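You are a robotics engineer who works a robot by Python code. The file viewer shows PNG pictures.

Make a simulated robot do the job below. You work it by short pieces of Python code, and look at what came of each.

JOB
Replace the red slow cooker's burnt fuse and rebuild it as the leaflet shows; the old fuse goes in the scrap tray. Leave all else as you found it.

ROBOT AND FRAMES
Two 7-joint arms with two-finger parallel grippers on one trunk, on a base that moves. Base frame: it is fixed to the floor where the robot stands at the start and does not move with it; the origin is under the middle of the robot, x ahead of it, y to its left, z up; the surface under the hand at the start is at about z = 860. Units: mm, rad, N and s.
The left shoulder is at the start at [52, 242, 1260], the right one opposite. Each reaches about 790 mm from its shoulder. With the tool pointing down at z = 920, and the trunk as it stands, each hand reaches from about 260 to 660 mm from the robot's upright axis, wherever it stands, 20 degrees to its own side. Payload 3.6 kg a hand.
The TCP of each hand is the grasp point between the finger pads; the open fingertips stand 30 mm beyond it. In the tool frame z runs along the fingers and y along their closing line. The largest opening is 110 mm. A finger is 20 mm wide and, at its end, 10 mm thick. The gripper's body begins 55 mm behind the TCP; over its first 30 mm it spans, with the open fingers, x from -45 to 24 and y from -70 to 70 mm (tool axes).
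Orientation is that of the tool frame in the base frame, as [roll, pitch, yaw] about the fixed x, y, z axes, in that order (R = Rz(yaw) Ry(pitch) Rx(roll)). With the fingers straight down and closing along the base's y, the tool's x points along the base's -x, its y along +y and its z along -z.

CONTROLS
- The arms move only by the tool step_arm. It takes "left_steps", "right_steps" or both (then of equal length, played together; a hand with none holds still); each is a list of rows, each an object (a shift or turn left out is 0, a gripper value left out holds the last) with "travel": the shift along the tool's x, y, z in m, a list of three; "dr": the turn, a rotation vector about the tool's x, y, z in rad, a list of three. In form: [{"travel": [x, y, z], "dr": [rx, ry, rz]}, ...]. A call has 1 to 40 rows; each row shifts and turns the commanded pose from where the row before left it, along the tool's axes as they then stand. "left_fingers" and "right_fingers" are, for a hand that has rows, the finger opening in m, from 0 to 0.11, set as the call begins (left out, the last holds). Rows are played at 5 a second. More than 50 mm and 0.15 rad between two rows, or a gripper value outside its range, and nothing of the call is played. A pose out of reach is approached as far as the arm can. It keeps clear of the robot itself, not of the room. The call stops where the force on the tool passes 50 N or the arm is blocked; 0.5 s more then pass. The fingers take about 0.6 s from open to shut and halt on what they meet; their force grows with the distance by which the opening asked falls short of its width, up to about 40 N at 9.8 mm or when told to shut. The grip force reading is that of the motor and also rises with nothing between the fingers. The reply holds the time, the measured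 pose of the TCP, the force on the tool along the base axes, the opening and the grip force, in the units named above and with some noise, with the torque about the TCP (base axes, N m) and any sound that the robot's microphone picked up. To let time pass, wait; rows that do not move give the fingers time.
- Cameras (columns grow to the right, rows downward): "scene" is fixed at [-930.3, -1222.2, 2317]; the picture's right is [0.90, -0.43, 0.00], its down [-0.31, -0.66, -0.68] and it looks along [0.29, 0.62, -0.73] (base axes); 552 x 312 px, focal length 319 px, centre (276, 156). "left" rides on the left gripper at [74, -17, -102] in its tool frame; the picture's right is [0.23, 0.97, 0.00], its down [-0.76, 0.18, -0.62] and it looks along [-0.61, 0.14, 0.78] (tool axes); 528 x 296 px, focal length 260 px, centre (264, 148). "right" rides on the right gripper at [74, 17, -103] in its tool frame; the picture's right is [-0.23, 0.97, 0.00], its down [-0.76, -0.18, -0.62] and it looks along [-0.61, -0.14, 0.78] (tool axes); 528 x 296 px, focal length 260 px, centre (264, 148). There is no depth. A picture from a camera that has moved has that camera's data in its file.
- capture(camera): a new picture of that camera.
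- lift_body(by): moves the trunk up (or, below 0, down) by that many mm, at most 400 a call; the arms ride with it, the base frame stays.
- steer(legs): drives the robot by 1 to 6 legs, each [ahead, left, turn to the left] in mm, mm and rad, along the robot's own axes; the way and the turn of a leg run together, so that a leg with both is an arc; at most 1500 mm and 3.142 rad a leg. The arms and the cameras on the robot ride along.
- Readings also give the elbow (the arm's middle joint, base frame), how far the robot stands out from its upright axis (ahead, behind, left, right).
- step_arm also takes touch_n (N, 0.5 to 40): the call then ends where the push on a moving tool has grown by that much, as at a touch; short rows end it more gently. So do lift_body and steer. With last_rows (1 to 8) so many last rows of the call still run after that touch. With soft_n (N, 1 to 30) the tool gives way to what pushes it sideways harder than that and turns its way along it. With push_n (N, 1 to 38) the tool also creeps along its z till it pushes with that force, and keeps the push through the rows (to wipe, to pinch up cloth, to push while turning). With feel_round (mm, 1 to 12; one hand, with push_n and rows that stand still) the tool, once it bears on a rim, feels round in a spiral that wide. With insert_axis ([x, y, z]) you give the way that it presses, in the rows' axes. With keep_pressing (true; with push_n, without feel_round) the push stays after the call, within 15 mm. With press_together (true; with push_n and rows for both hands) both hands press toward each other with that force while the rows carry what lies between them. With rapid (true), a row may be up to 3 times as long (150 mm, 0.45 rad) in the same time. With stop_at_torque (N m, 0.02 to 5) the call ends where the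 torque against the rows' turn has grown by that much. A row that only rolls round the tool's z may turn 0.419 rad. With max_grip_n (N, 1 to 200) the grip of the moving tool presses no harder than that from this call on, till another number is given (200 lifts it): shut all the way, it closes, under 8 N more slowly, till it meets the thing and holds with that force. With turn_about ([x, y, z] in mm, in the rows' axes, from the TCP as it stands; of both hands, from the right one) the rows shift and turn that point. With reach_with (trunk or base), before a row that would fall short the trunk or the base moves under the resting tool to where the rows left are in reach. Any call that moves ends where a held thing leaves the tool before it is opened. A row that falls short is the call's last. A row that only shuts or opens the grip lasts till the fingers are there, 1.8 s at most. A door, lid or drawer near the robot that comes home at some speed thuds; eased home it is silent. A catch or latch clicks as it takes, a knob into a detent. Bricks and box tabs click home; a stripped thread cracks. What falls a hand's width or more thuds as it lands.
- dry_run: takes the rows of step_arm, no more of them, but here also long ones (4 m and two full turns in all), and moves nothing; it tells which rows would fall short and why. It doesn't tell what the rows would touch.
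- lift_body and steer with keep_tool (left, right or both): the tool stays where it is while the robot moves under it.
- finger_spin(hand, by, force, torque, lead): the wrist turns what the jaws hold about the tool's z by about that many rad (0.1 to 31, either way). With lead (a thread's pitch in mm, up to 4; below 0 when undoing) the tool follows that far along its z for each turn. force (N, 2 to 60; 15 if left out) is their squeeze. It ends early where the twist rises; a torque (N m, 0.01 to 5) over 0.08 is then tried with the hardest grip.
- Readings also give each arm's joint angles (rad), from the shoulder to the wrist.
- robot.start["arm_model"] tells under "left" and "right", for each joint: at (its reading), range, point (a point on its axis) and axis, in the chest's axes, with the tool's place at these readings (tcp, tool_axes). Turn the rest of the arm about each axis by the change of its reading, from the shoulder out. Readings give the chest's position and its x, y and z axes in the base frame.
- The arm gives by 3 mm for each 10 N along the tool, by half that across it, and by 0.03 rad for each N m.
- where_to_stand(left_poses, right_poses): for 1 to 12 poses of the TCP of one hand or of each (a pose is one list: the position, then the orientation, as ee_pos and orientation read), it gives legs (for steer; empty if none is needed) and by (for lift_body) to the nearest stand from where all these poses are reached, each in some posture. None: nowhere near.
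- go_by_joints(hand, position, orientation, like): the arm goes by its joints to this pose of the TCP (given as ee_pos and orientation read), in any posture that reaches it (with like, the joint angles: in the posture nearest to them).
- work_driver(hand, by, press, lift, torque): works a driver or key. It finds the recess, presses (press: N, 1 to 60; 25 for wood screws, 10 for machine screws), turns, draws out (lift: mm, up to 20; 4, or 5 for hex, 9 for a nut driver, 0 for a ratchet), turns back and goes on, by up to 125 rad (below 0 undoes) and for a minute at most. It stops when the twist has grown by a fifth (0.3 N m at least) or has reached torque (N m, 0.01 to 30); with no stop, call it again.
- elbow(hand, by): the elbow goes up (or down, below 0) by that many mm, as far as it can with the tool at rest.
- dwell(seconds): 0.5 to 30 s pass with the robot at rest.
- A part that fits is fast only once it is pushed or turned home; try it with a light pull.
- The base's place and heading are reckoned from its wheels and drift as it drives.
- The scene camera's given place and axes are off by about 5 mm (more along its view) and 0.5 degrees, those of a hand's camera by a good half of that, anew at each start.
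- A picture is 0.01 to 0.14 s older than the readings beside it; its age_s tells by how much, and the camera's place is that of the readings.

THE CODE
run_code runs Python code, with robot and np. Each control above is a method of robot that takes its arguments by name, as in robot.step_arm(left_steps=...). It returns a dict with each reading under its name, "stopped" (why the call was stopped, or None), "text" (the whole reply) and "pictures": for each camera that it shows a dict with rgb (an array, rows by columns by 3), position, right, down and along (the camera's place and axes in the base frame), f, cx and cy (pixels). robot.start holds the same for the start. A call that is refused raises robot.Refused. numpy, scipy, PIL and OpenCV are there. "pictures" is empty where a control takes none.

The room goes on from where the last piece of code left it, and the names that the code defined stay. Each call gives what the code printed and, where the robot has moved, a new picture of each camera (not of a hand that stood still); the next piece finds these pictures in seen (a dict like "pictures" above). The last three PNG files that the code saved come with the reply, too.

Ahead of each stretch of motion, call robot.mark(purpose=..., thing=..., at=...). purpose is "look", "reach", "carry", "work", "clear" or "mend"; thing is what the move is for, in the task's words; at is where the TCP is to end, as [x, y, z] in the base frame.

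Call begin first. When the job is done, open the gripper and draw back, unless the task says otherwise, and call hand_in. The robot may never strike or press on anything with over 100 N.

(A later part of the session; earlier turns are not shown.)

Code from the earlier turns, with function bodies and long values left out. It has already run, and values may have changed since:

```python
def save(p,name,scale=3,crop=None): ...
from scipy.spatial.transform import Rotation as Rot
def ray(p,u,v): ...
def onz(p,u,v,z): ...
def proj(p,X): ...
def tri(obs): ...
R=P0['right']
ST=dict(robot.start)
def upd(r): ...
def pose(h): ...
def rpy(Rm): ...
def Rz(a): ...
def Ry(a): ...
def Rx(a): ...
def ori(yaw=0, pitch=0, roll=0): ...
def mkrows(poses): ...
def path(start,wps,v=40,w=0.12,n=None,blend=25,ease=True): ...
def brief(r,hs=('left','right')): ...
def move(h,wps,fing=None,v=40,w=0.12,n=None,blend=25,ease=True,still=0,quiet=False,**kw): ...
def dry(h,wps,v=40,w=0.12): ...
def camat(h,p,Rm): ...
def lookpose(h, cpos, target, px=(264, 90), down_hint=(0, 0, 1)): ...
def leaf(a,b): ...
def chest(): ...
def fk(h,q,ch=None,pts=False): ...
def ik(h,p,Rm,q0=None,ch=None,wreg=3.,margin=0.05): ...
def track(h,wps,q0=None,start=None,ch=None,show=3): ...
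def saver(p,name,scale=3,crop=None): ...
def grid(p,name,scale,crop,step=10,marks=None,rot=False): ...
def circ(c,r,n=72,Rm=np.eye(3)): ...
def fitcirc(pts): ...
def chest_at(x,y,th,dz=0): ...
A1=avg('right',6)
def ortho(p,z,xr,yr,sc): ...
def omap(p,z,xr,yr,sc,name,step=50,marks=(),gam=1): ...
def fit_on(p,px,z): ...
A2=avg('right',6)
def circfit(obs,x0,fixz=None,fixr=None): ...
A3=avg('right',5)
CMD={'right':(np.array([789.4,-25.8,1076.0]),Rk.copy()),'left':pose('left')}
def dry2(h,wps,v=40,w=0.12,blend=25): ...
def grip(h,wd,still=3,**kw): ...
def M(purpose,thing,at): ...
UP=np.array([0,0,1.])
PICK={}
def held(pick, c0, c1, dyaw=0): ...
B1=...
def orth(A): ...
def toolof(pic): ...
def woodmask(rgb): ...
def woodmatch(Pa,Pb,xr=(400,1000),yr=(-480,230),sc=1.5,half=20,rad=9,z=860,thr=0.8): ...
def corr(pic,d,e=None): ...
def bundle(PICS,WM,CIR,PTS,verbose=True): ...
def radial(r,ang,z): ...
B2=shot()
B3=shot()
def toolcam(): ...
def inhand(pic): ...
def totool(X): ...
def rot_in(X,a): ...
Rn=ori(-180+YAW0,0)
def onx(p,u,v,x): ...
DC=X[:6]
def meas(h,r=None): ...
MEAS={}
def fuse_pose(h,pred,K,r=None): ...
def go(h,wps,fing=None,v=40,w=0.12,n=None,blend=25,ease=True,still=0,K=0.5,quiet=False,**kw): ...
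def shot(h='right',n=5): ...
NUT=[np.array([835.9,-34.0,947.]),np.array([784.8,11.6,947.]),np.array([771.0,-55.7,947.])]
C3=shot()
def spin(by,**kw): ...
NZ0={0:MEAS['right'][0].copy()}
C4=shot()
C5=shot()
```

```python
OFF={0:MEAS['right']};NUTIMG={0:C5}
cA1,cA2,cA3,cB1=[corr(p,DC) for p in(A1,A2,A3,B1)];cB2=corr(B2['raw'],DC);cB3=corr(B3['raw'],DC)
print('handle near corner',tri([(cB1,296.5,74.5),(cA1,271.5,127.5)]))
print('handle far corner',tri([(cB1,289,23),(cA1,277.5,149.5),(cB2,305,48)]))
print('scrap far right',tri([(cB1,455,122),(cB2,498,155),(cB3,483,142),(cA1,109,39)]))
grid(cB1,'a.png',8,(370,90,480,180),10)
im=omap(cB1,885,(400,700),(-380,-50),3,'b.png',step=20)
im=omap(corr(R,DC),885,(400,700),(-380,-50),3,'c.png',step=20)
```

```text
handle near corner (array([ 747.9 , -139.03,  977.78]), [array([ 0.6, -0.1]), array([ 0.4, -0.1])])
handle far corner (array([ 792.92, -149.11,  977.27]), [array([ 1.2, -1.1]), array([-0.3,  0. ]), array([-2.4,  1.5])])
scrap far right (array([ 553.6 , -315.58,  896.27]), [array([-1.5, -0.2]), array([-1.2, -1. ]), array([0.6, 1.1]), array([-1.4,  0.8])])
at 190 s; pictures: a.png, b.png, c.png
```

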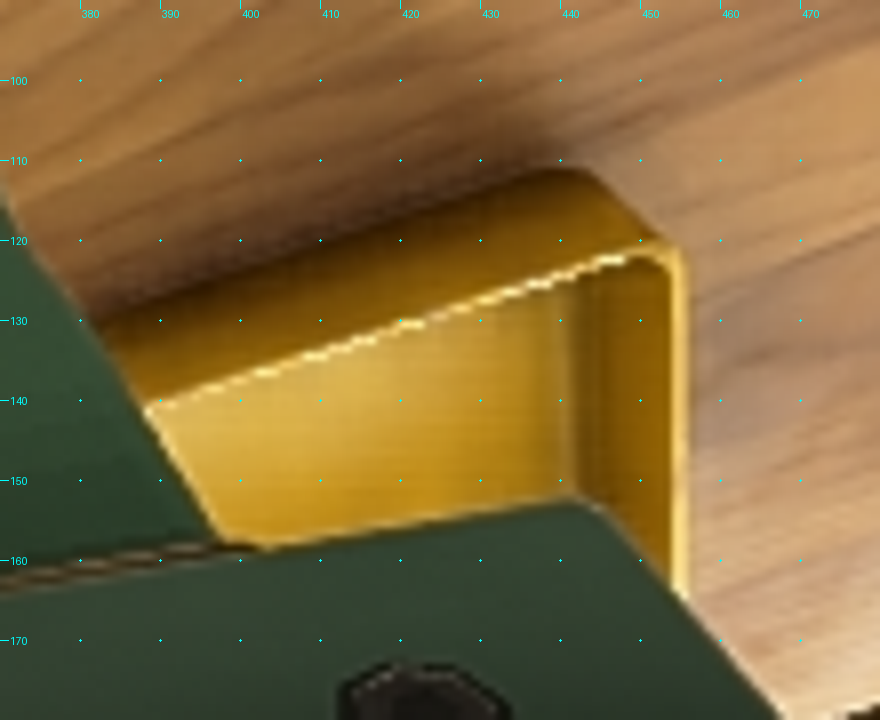

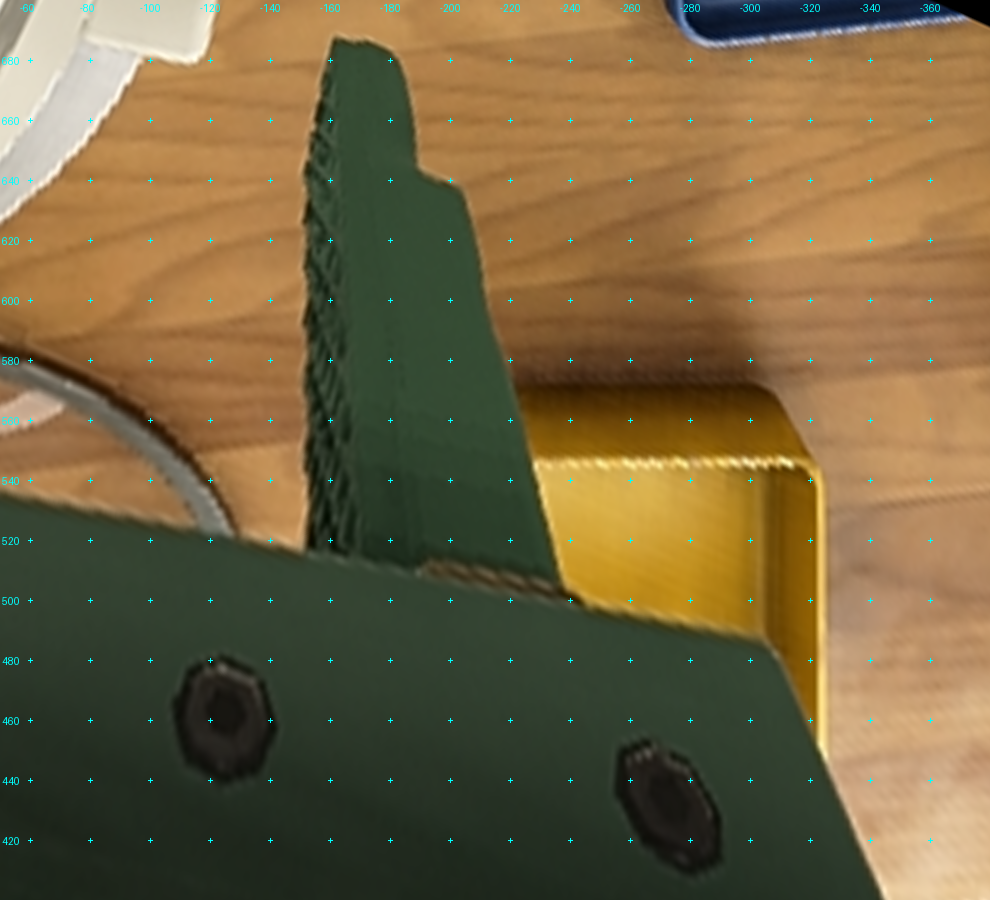

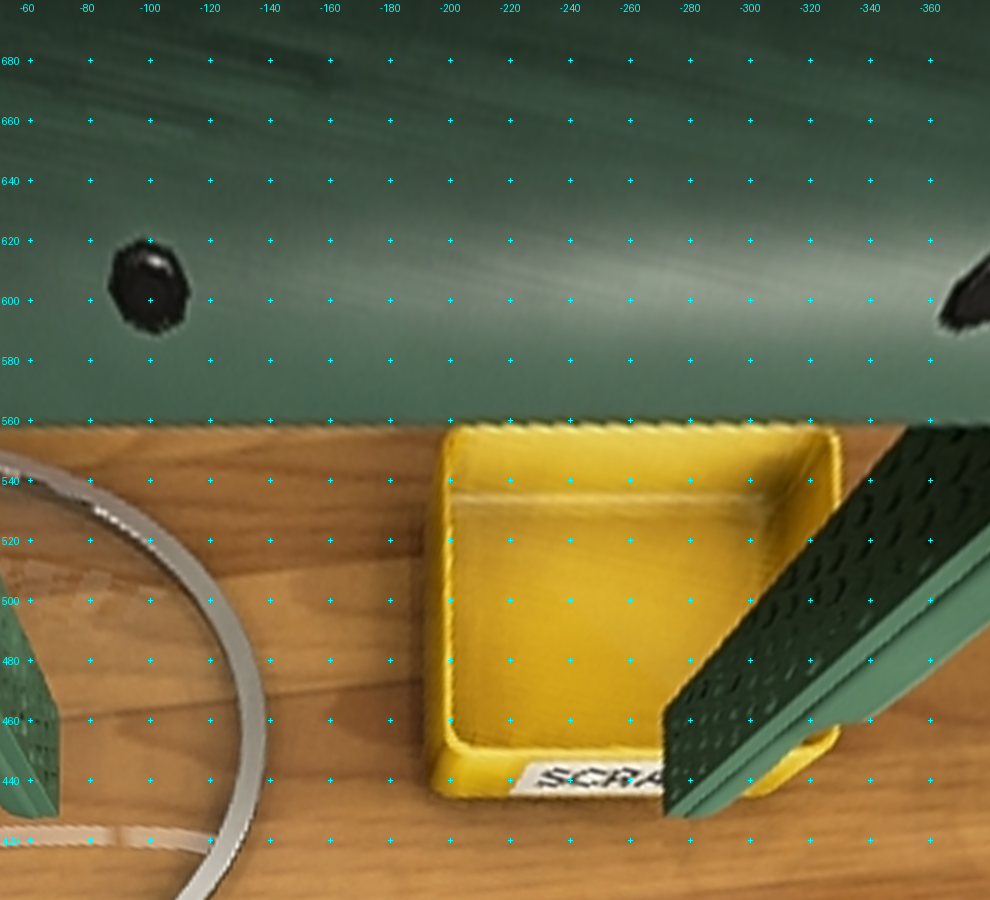

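```python
NSPOT=[np.array([612,-2.]),np.array([612,-32.]),np.array([612,-62.])]
Rs=ori(-90,0)
def nut_out(i,Rs=Rs):
    p,Rm=CMD['right'];tgt=np.r_[NSPOT[i],903]
    rv=Rot.from_matrix(Rm.T@Rs).as_rotvec();Rh=lambda s:Rm@Rot.from_rotvec(rv*s).as_matrix()
    wps=[(np.r_[p[:2],1062],Rm),(np.r_[NSPOT[i]+[10,0],1062],Rh(.9)),(np.r_[NSPOT[i],985],Rs),(tgt,Rs)]
    if not dry2('right',wps): return
    M('carry','brass nut',tgt-UP*10)
    r=go('right',wps,v=35,w=0.14,blend=22)
    if r['bad']: return
    r=go('right',[(tgt-UP*16,Rs)],v=2,ease=False,touch_n=2)
    return r
r=nut_out(0)
C6=shot();grid(C6,'a.png',7,(170,20,370,200),10)
```

```text
t 194.1 stopped: None
  right [611.7, -1.9, 900.5] [3.133, -0.002, 1.571] F [0.0, 0.7, -1.0] M [0.01, 0.01, 0.01] w 23.9 g 39.2
   right joints allow a turn about the tool's z of: [3.142, -2.793]
   meas [612.17  -1.7  900.07] off cmd [ 0.17  0.3  -2.93] [-0.42  0.08  0.03]
t 195.2 stopped: stopped in row 3 (right hand): the force on the tool changed by as much as was asked; the commanded pose now lies on the row's line, as far along as the tool got
  right [612.0, -1.4, 899.1] [3.133, -0.002, 1.571] F [0.2, 0.1, -0.2] M [0.01, 0.04, 0.03] w 23.9 g 39.3
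   right joints allow a turn about the tool's z of: [3.142, -2.793] | stopped in row 3 (right hand): the force on the tool changed by as much as was asked; the commanded pose now lies on the row's line, as far along as the tool got
   meas [612.6   -1.51 898.7 ] off cmd [ 0.6   0.49 11.7 ] [-0.5   0.08 -0.01]
at 195 s; pictures: scene, right, a.png
```

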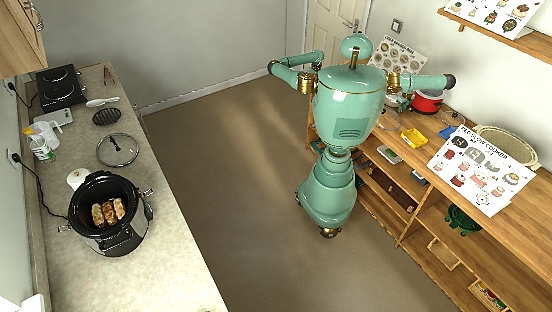

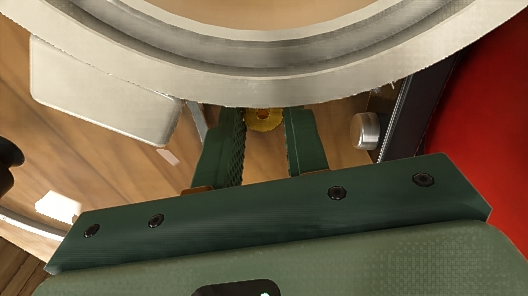

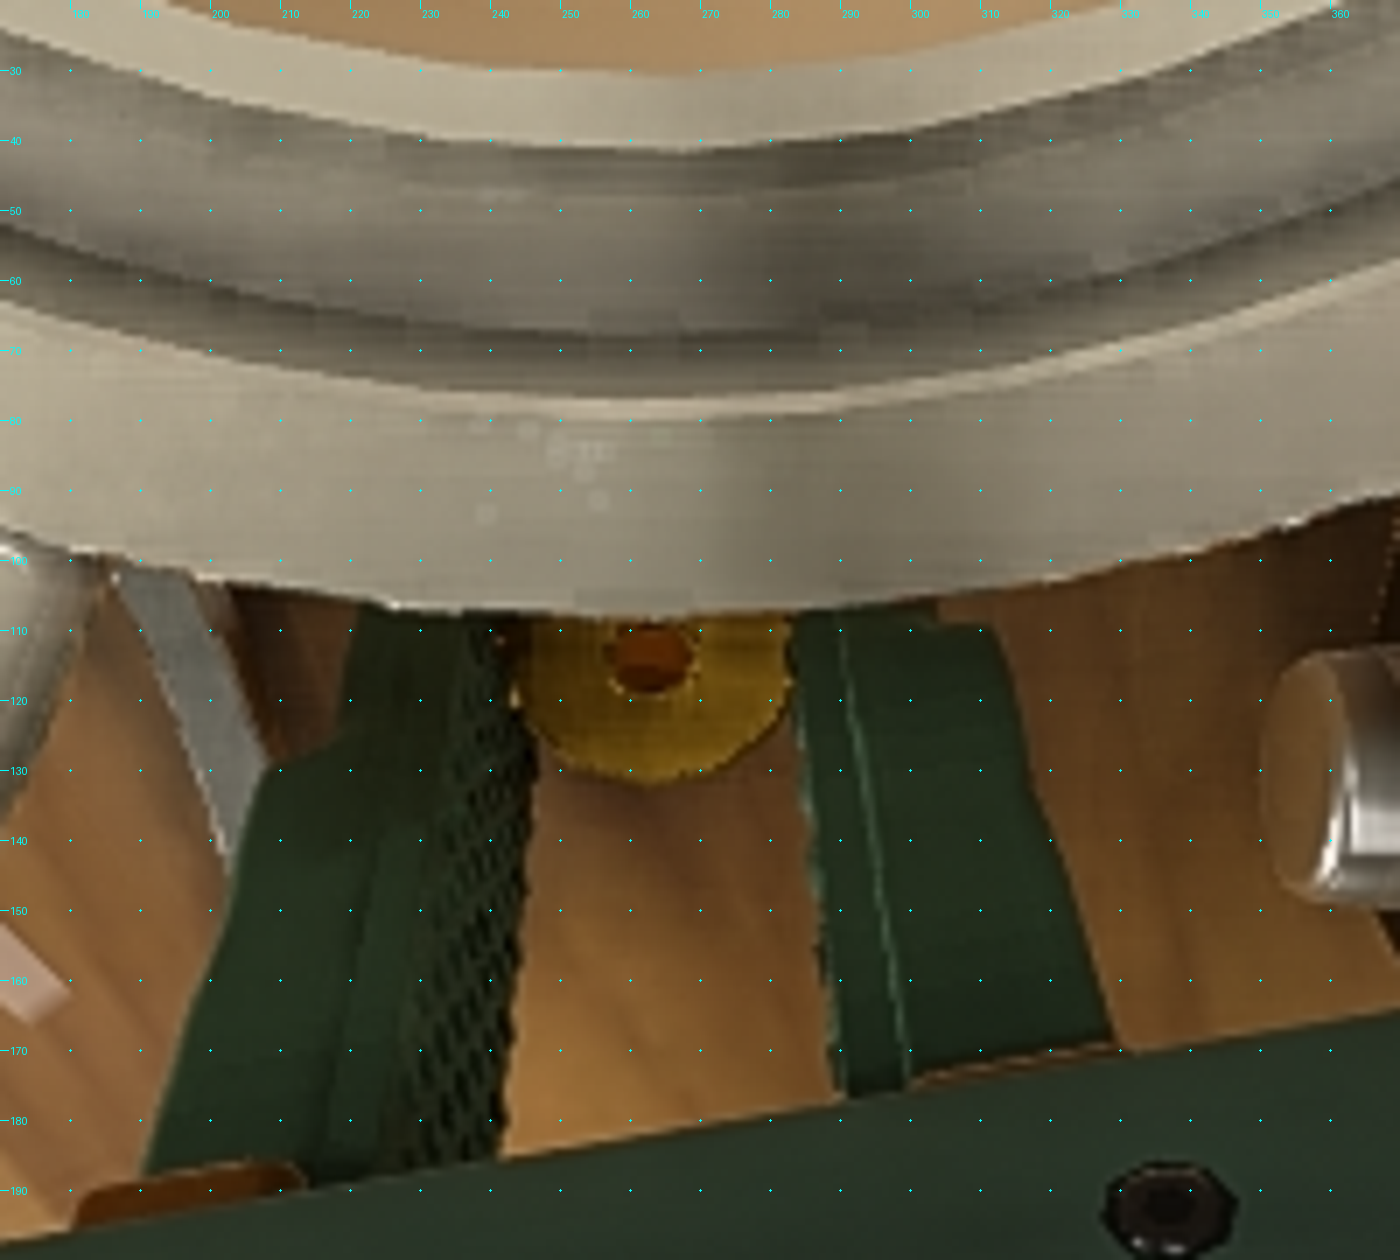

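```python
NPUT={0:MEAS['right']}
def nut_next(j):
    p,Rm=CMD['right']
    M('clear','brass nut',p+UP*80)
    r=grip('right',40,still=2,quiet=True)
    rv=Rot.from_matrix(Rm.T@Rn).as_rotvec();Rh=lambda s:Rm@Rot.from_rotvec(rv*s).as_matrix()
    wps=[(np.r_[p[:2],990],Rm),(np.r_[p[:2]+[10,0],1062],Rh(.1)),(np.r_[NUT[j][:2],1062],Rh(.9)),(NUT[j]+UP*46,Rn)]
    if not dry2('right',wps): return
    M('reach','brass nut',NUT[j]+UP*20)
    r=go('right',wps,v=35,w=0.14,blend=22)
    return shot(n=6)
C7=nut_next(1)
grid(C7,'a.png',6,(150,0,400,200),10,marks=[circ(NUT[1],12.4),NUT[0],NUT[1],NUT[2]])
```

```text
t 200.2 stopped: None
  right [784.1, 10.5, 994.1] [-3.141, 0.006, -0.207] F [-0.4, 0.3, 0.3] M [-0.04, 0.0, -0.04] w 40.0 g 0.1
   right joints allow a turn about the tool's z of: [2.269, -3.665]
   meas [783.49  10.4  993.73] off cmd [-1.31 -1.2   0.73] [-0.01 -0.31 -0.08]
at 200 s; pictures: scene, right, a.png
```

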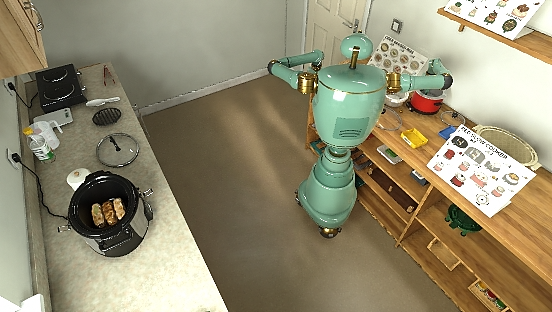

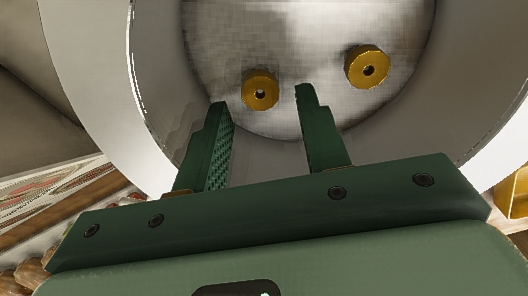

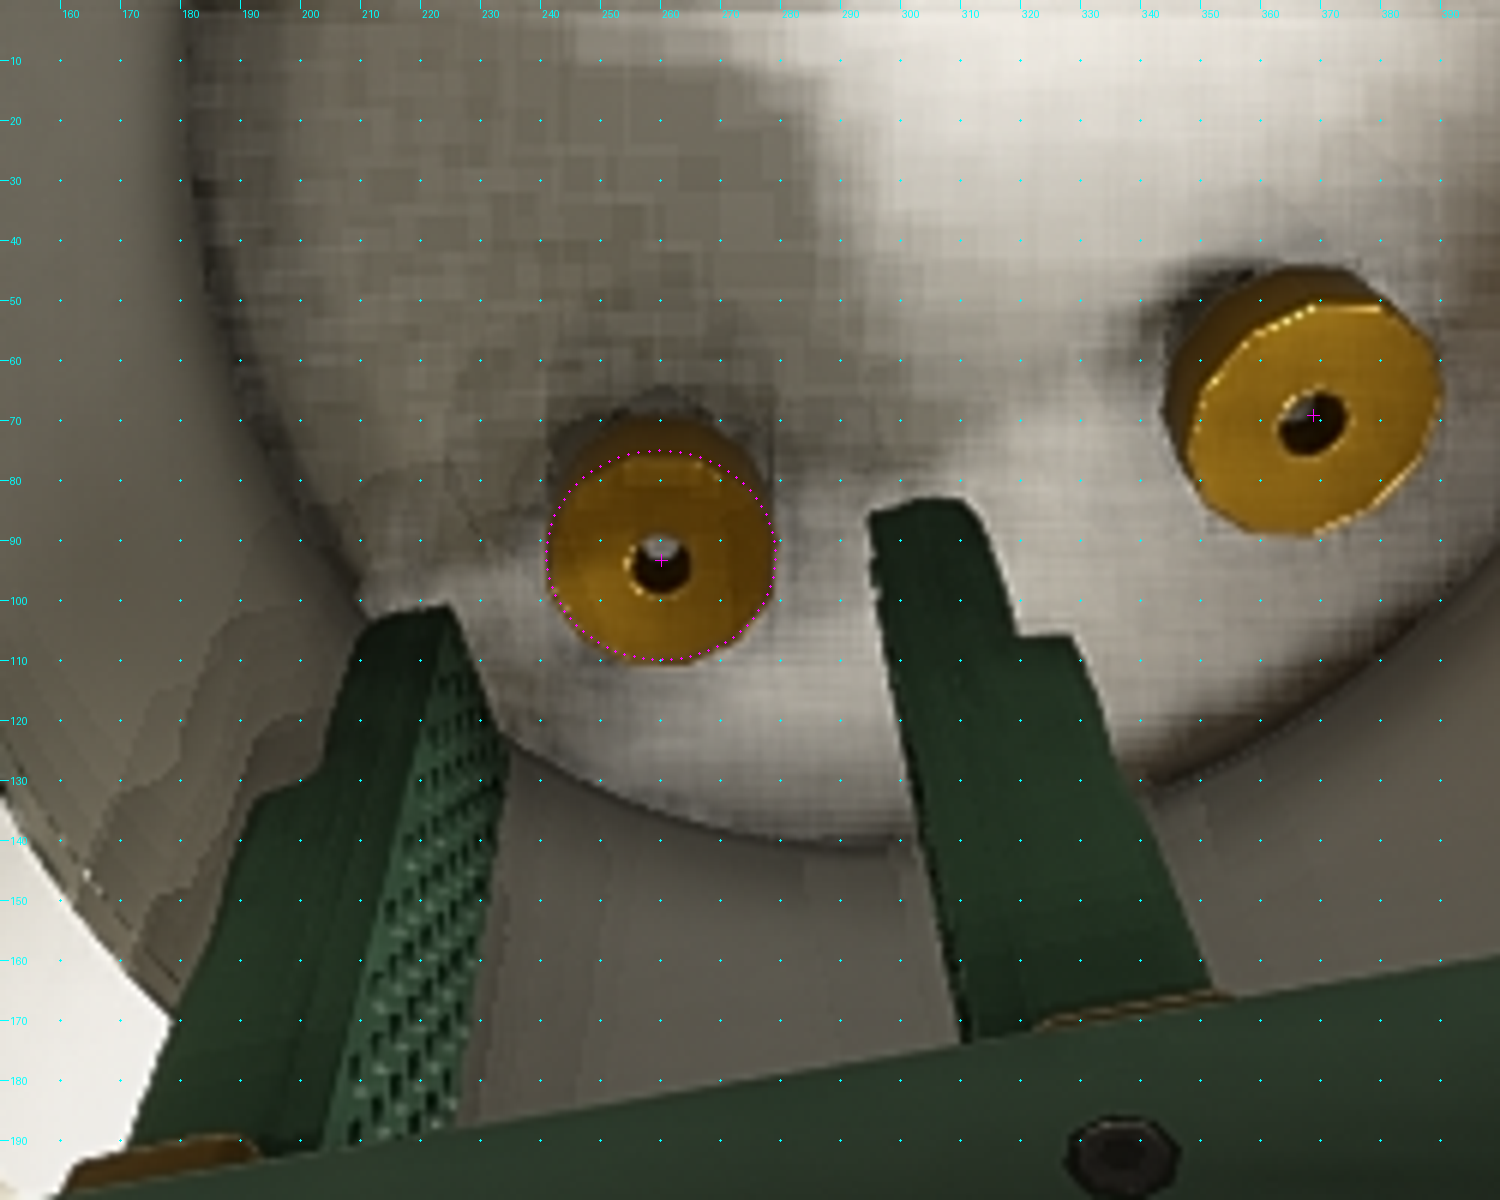

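```python
print(onz(C7,260,94.2,947),onz(C7,368.5,70.5,947))
NUT[1]=(NUT[1]+onz(C7,260,94.2,947))/2;NUT[2]=(NUT[2]+onz(C7,368.5,70.5,947))/2
def nut_off(j):
    r=go('right',[(NUT[j]+UP*19.5,Rn)],v=8,K=0.5)
    NZ0[j]=MEAS['right'][0].copy()
    M('work','brass nut',CMD['right'][0]+UP*12)
    for k in range(3):
        r=spin(-31,force=15,torque=0.3,lead=-1.0)
        if r['stopped']: break
    OFF[j]=MEAS['right'];NUTIMG[j]=shot()
    grid(NUTIMG[j],'a.png',5,(170,20,370,200),10)
    return r
r=nut_off(1)
```

```text
[784.31  11.97 947.  ] [770.35 -55.28 947.  ]
t 201.5 stopped: None
  right [786.1, 12.4, 965.9] [3.14, 0.0, -0.208] F [0.7, -0.1, 0.1] M [0.01, 0.04, 0.0] w 40.0 g 0.1
   right joints allow a turn about the tool's z of: [2.269, -3.665]
   meas [786.07  11.57 966.29] off cmd [ 1.52 -0.22 -0.21] [-0.13  0.02 -0.11]
t 263.6 stopped: None
  right [782.6, 11.8, 969.9] [3.141, -0.013, 3.109] F [-0.8, 0.8, -0.2] M [0.0, 0.0, 0.0] w 40.2 g 0.0
   fingers rolled: -15.882 | strokes: 6
   meas [783.35  11.74 969.47] [0.597, 1.491, -0.75, 1.381, -2.053, 1.581, -2.578]
t 306.2 stopped: it has come off its thread and is still held
  right [785.4, 12.3, 975.7] [-3.135, -0.02, 3.116] F [-0.1, 0.0, -0.6] M [-0.02, -0.03, 0.0] w 25.2 g 11.8
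   fingers rolled: -9.425 | strokes: 4 | stopped: it has come off its thread and is still held
   meas [785.97  12.79 976.29] [0.59, 1.485, -0.71, 1.372, -2.08, 1.632, -2.613]
at 306 s; pictures: scene, right, a.png
```

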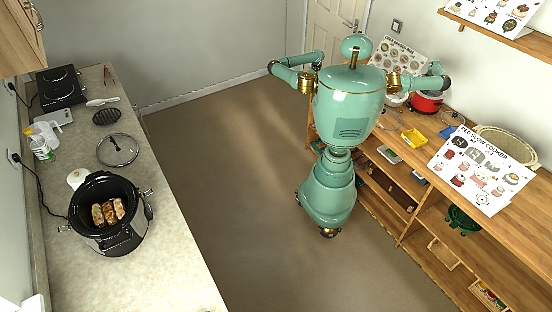

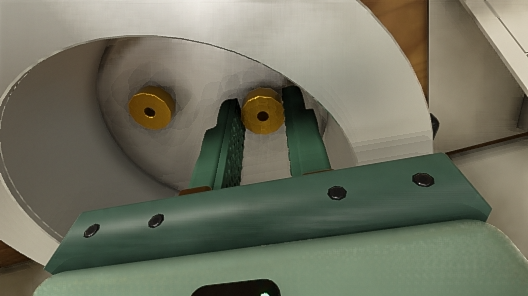

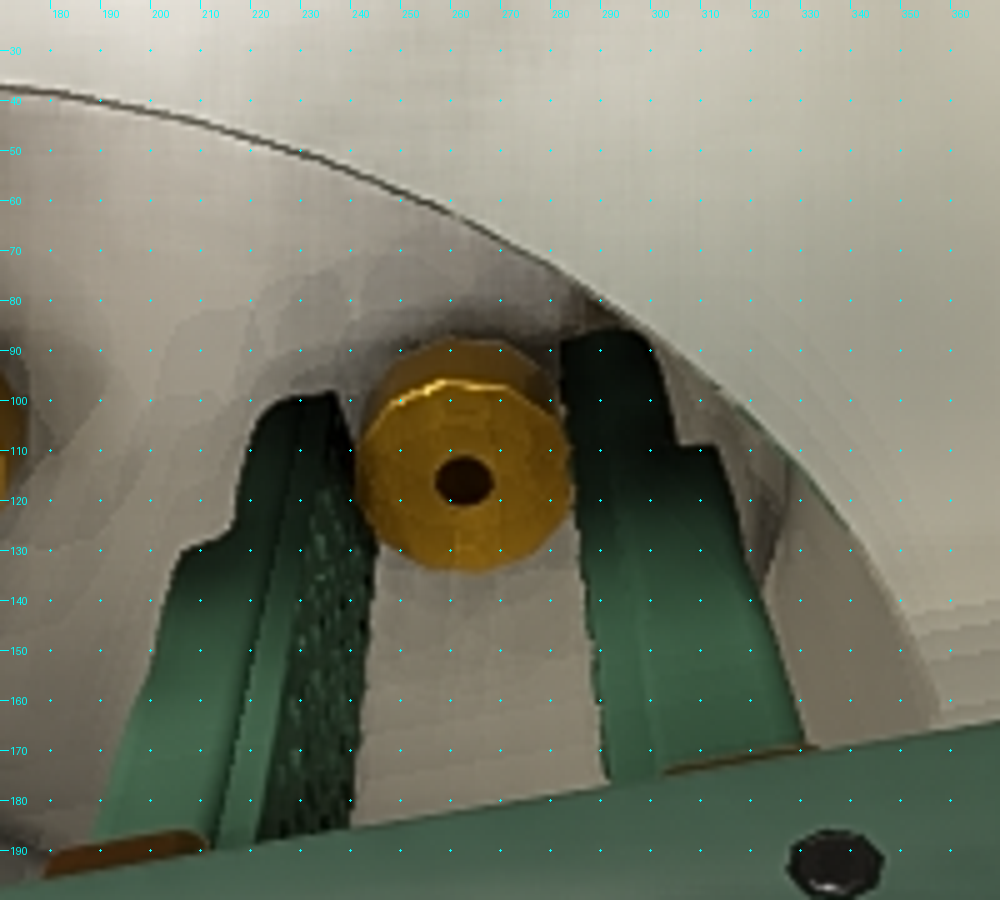

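```python
r=nut_out(1)
if r and 'force on the tool changed' in (r['stopped'] or ''):
    NPUT[1]=MEAS['right'];C8=shot();save(C8,'b.png',2)
    C9=nut_next(2)
    grid(C9,'a.png',6,(150,0,400,200),10,marks=[circ(NUT[2],12.4),NUT[0],NUT[1]-UP*7,NUT[2]])
```

```text
t 310.5 stopped: None
  right [608.6, -34.3, 901.8] [-3.141, -0.003, 1.574] F [-1.3, -0.3, 0.4] M [0.01, 0.04, -0.03] w 24.7 g 37.9
   right joints allow a turn about the tool's z of: [3.142, -2.793]
   meas [609.85 -34.19 902.09] off cmd [-2.15 -2.19 -0.91] [ 0.03  0.09 -0.1 ]
t 312.1 stopped: stopped in row 5 (right hand): the force on the tool changed by as much as was asked; the commanded pose now lies on the row's line, as far along as the tool got
  right [609.8, -31.3, 895.6] [-3.141, -0.003, 1.574] F [0.6, -1.1, -1.3] M [0.0, -0.02, 0.02] w 24.7 g 37.9
   right joints allow a turn about the tool's z of: [3.142, -2.793] | stopped in row 5 (right hand): the force on the tool changed by as much as was asked; the commanded pose now lies on the row's line, as far along as the tool got
   meas [610.78 -31.95 895.71] off cmd [-1.22  0.05  8.71] [ 0.03  0.09 -0.09]
t 317.1 stopped: None
  right [770.8, -56.2, 992.2] [3.138, 0.002, -0.209] F [1.0, -0.1, -0.1] M [0.01, 0.04, -0.05] w 39.6 g 0.1
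   right joints allow a turn about the tool's z of: [2.269, -3.665]
   meas [770.55 -56.15 992.46] off cmd [-0.12 -0.66 -0.54] [-0.21 -0.09  0.  ]
at 317 s; pictures: scene, right, b.png, a.png
```

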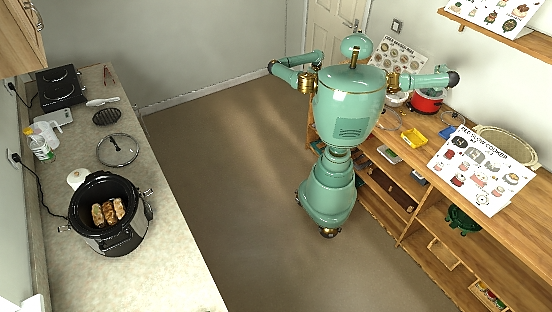

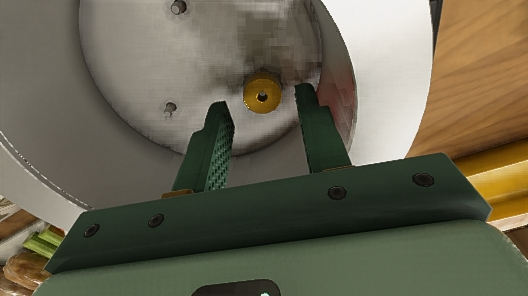

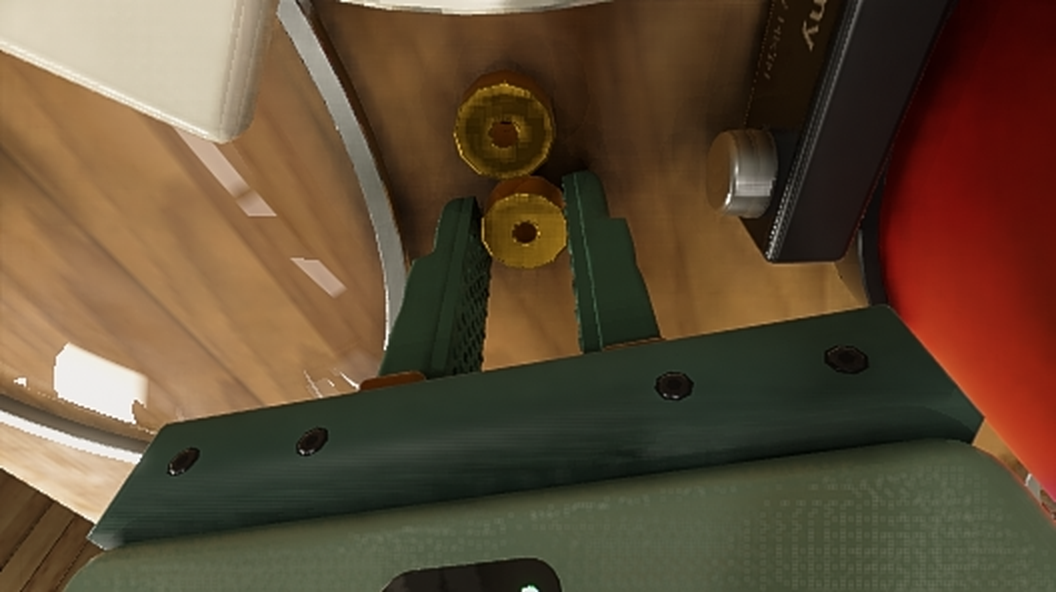

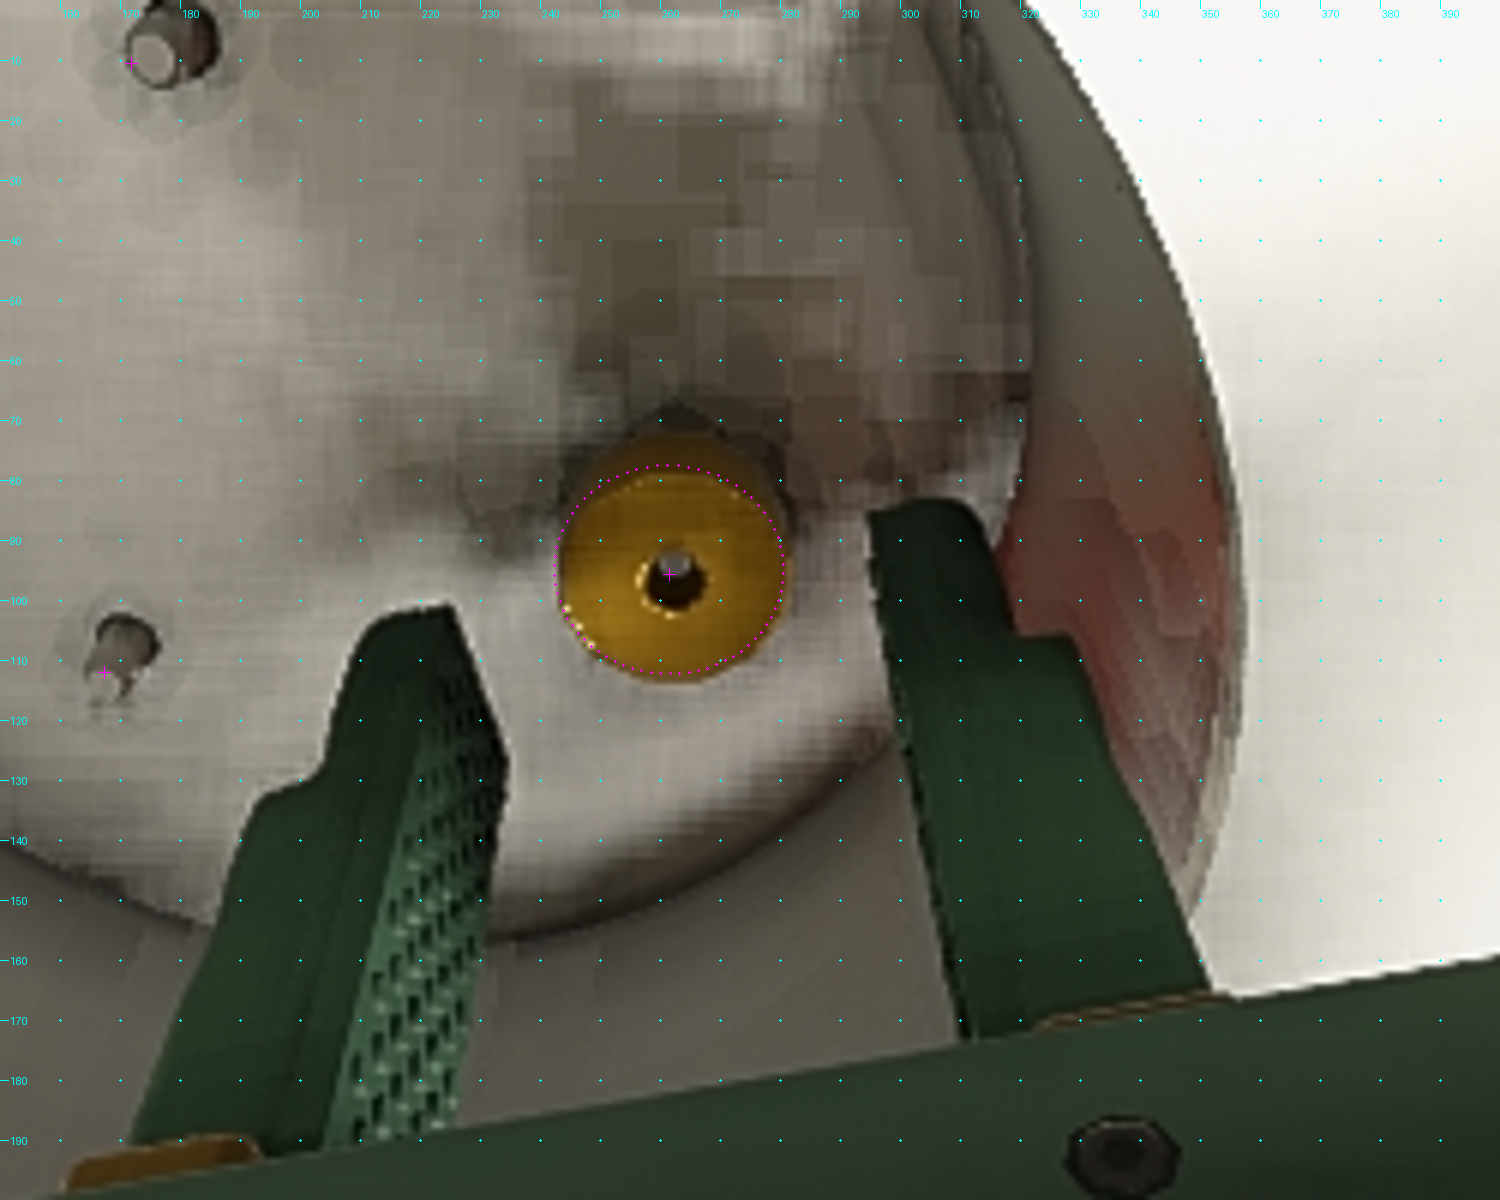

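```python
print(onz(C9,262.5,96.8,947))
NUT[2]=(NUT[2]+onz(C9,262.5,96.8,947))/2
r=nut_off(2)
```

```text
[769.72 -55.74 947.  ]
t 318.4 stopped: None
  right [770.6, -56.0, 966.2] [3.14, 0.0, -0.207] F [0.3, 0.3, -0.3] M [-0.02, -0.01, 0.07] w 39.6 g 0.1
   right joints allow a turn about the tool's z of: [2.094, -3.665]
   meas [770.57 -56.07 965.82] off cmd [ 0.37 -0.46 -0.68] [-0.14 -0.04 -0.12]
t 392.9 stopped: None
  right [771.2, -54.7, 970.5] [3.139, 0.004, 3.109] F [0.3, -0.1, -0.1] M [-0.03, 0.0, -0.02] w 39.2 g 0.1
   fingers rolled: -19.024 | strokes: 7
   meas [771.21 -54.98 970.21] [0.127, 1.827, -0.709, 1.538, -1.522, 1.093, -2.506]
t 437.6 stopped: it has come off its thread and is still held
  right [769.9, -55.0, 975.1] [3.136, -0.012, 3.115] F [-0.7, -0.3, -0.2] M [0.01, 0.02, 0.01] w 25.4 g 12.4
   fingers rolled: -9.425 | strokes: 4 | stopped: it has come off its thread and is still held
   meas [770.21 -55.53 975.02] [0.08, 1.852, -0.681, 1.529, -1.461, 1.089, -2.55]
at 438 s; pictures: scene, right, a.png
```

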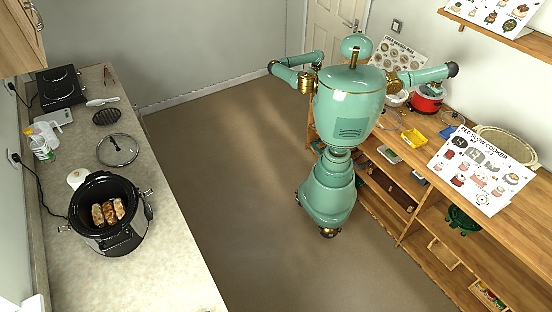

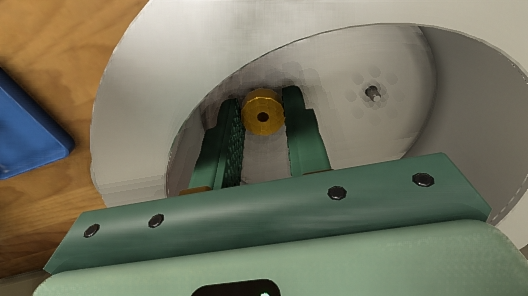

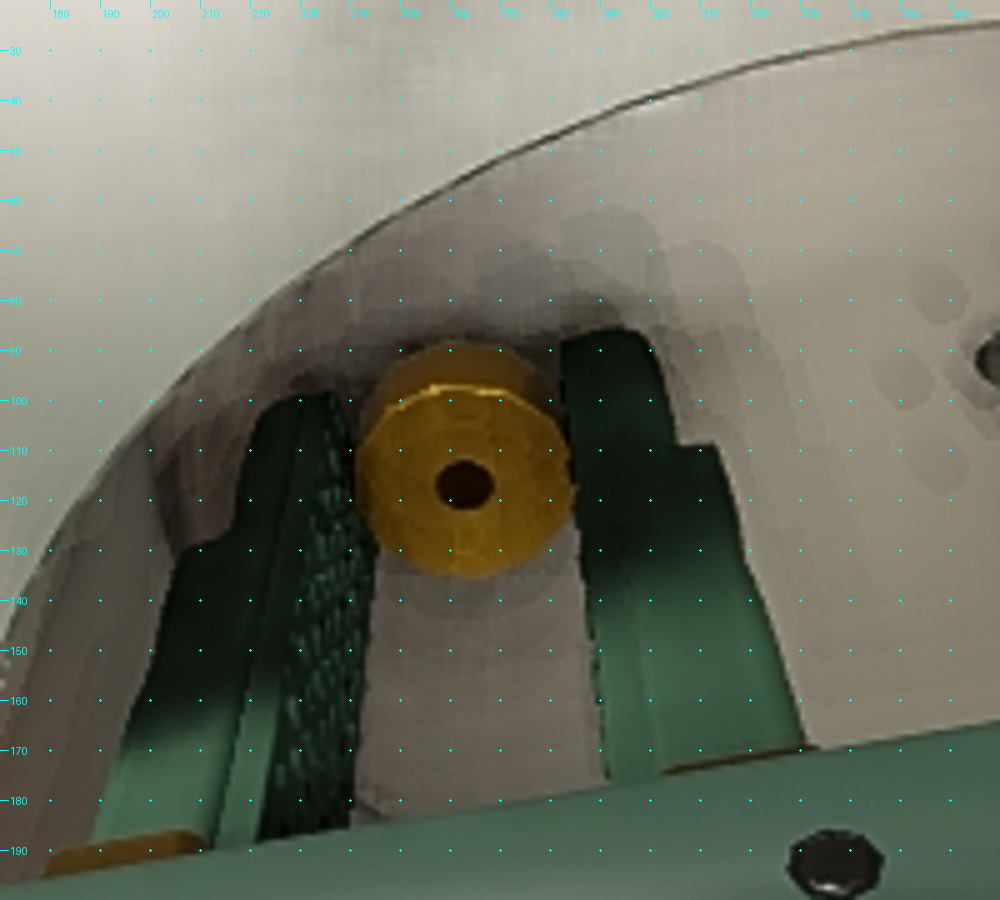

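```python
r=nut_out(2)
if r and 'force on the tool changed' in (r['stopped'] or ''):
    NPUT[2]=MEAS['right'];C10=shot();save(C10,'b.png',2)
    AX=np.array([797.0,-26.0]);YAW0=-11.7;Rn=ori(-180+YAW0,0)
    p,Rm=CMD['right']
    M('clear','brass nut',p+UP*80)
    r=grip('right',48,still=2,quiet=True)
    pl=radial(91.7,-90+YAW0,1072)
    rv=Rot.from_matrix(Rm.T@Rn).as_rotvec();Rh=lambda s:Rm@Rot.from_rotvec(rv*s).as_matrix()
    wps=[(np.r_[p[:2],990],Rm),(np.r_[p[:2]+[15,-5],1068],Rh(.15)),(pl,Rn)]
    if dry2('right',wps):
        M('reach','liner',pl-UP*46)
        r=go('right',wps,v=35,w=0.14,blend=22)
        D1=shot(n=6)
        grid(D1,'a.png',5,(30,0,330,210),10,marks=[circ(np.r_[AX,1008],106),circ(np.r_[AX,1008],77.5),NUT[0]-UP*16,NUT[1]-UP*16,NUT[2]-UP*16])
```

```text
t 441.7 stopped: None
  right [615.5, -59.3, 902.8] [-3.141, 0.001, 1.574] F [0.3, -0.1, -1.1] M [0.01, 0.0, 0.0] w 24.9 g 39.9
   right joints allow a turn about the tool's z of: [3.142, -4.363]
   meas [615.28 -59.67 903.16] off cmd [3.28 2.33 0.16] [-0.01 -0.08 -0.19]
t 443.5 stopped: stopped in row 7 (right hand): the force on the tool changed by as much as was asked; the commanded pose now lies on the row's line, as far along as the tool got
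  right [613.0, -61.6, 894.9] [-3.141, 0.001, 1.574] F [-0.3, -0.3, 1.3] M [0.01, 0.03, 0.02] w 24.9 g 39.5
   right joints allow a turn about the tool's z of: [3.142, -4.363] | stopped in row 7 (right hand): the force on the tool changed by as much as was asked; the commanded pose now lies on the row's line, as far along as the tool got
   meas [612.11 -62.26 894.55] off cmd [ 0.11 -0.26  7.55] [-0.05 -0.08 -0.17]
t 448.4 stopped: None
  right [776.2, -115.8, 1072.4] [3.141, 0.002, -0.208] F [-0.2, 0.4, -0.6] M [-0.01, -0.01, -0.03] w 47.9 g 0.0
   right joints allow a turn about the tool's z of: [3.316, -3.491]
   meas [ 775.75 -116.25 1073.26] off cmd [-2.65 -0.45  1.26] [-0.02 -0.15  0.2 ]
at 448 s; pictures: scene, right, b.png, a.png
```

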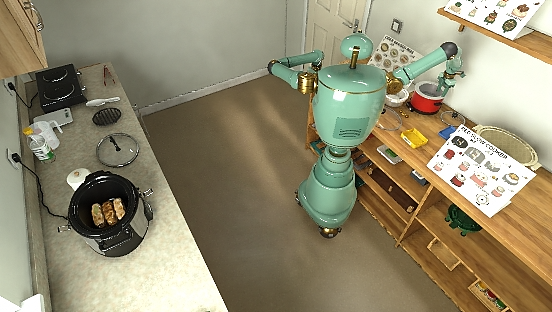

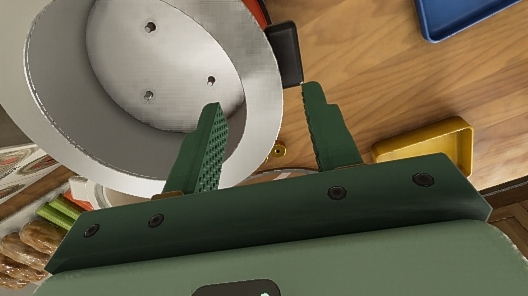

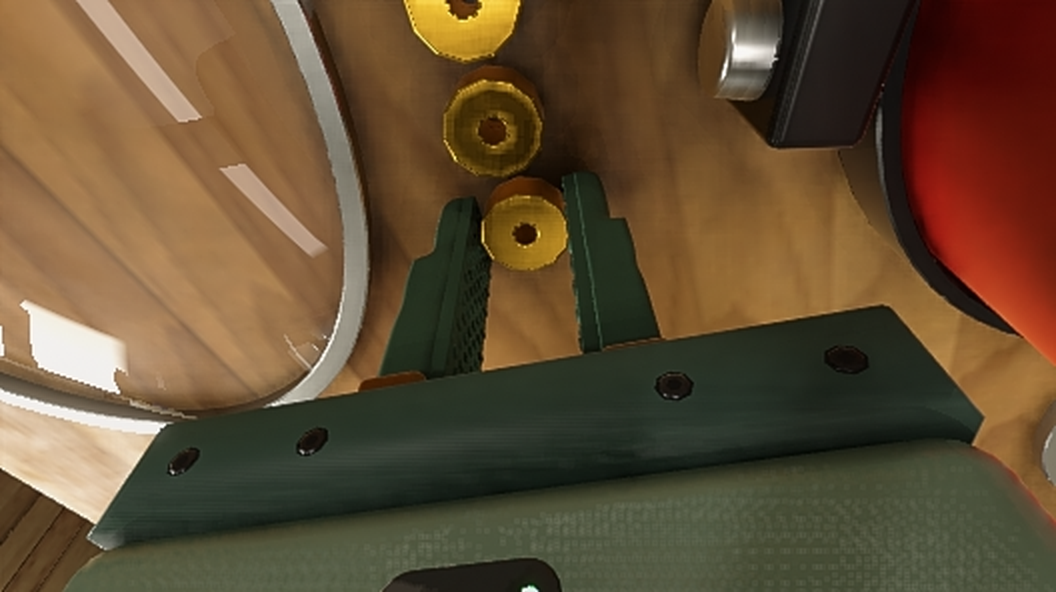

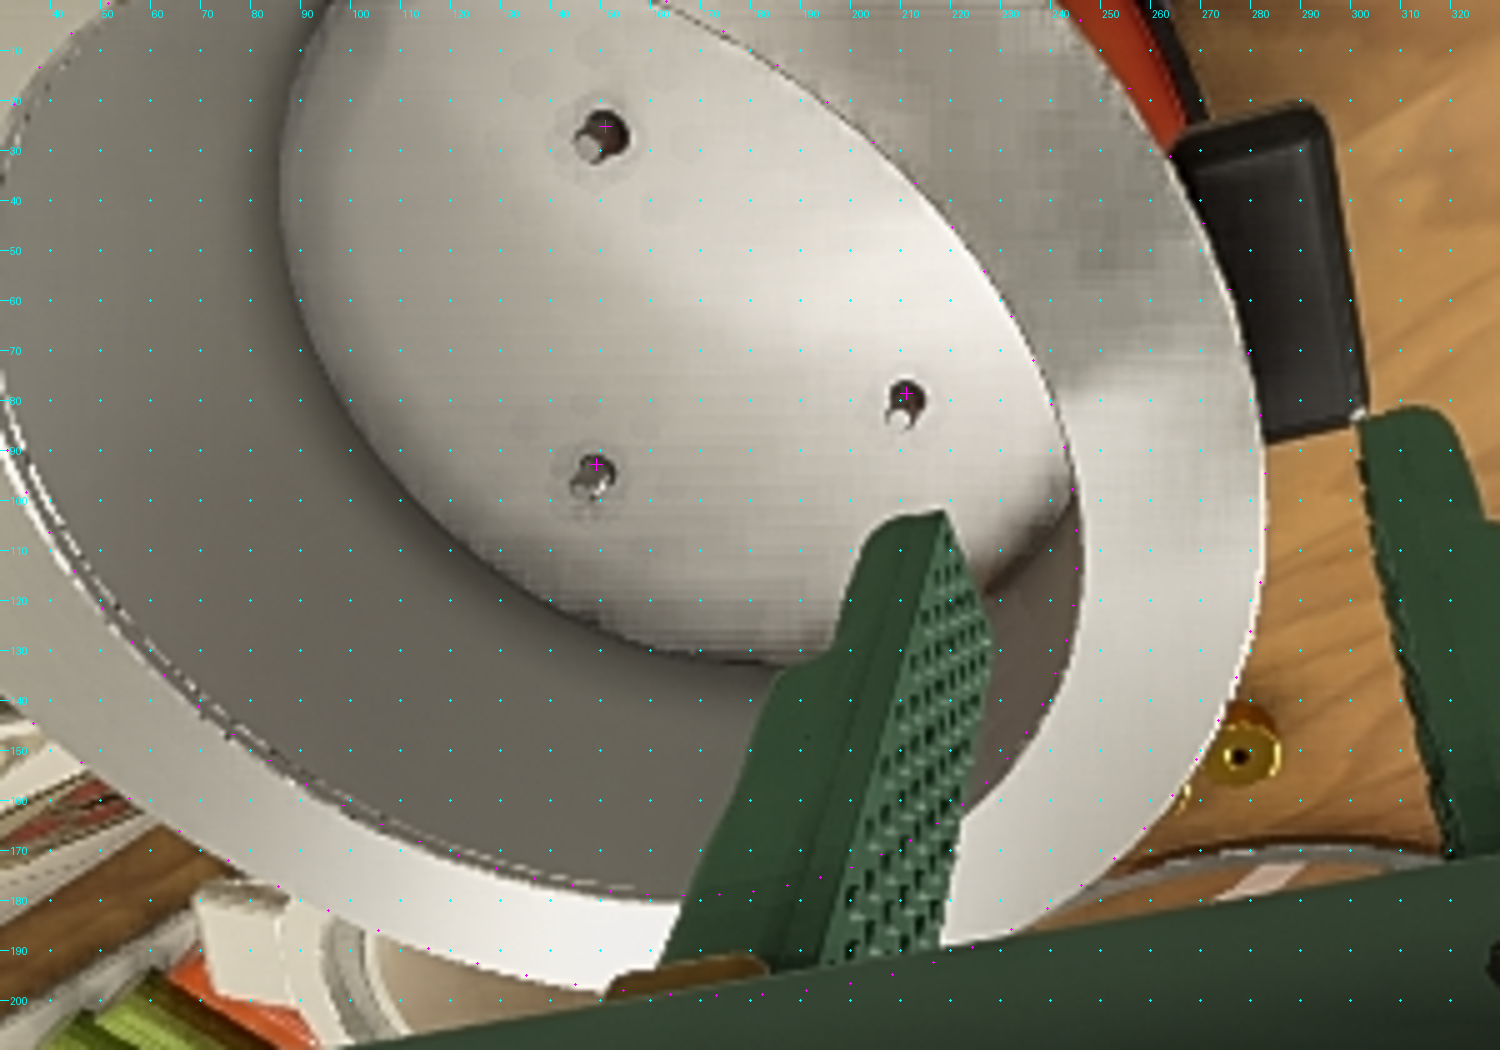

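```python
pl=radial(91.6,-90+YAW0,1027)+[-0.4,0,0]
M('reach','liner',pl)
r=go('right',[(pl,Rn)],v=15)
r=grip('right',0,still=1)
PICK['liner']=CMD['right'];PM={'liner':MEAS['right']}
D2=shot(n=8)
M('carry','liner',pl+UP*100)
r=go('right',[(CMD['right'][0]+UP*20,CMD['right'][1])],v=4,K=0,still=2,touch_n=14)
D3=shot(n=8)
grid(D2,'a.png',4,(0,0,340,230),20);grid(D3,'b.png',4,(0,0,340,230),20)
```

```text
t 449.7 stopped: None
  right [777.3, -117.4, 1027.1] [3.141, 0.002, -0.204] F [-0.2, -0.4, 0.0] M [-0.01, 0.02, 0.03] w 47.9 g 0.0
   right joints allow a turn about the tool's z of: [3.665, -3.491]
   meas [ 778.02 -117.24 1026.98] off cmd [-0.01 -1.54 -0.02] [-0.   -0.11 -0.02]
t 450.3 stopped: None
  right [776.8, -117.2, 1026.9] [3.141, 0.0, -0.202] F [0.2, 0.2, 0.2] M [0.02, -0.07, 0.04] w 28.1 g 39.9
   right joints allow a turn about the tool's z of: [3.665, -3.491]
   meas [ 777.55 -117.07 1026.82] off cmd [-0.47 -0.6  -0.17] [-0.02  0.   -0.1 ]
t 452.3 stopped: None
  right [779.0, -116.1, 1044.6] [3.129, 0.003, -0.203] F [0.1, -0.4, -3.7] M [-0.33, 0.1, -0.02] w 28.1 g 40.1
   right joints allow a turn about the tool's z of: [3.491, -3.491]
   meas [ 778.3  -116.19 1045.33] off cmd [ 0.28  0.28 -1.66] [-0.75 -0.1  -0.03]
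at 452 s; pictures: scene, right, a.png, b.png
```

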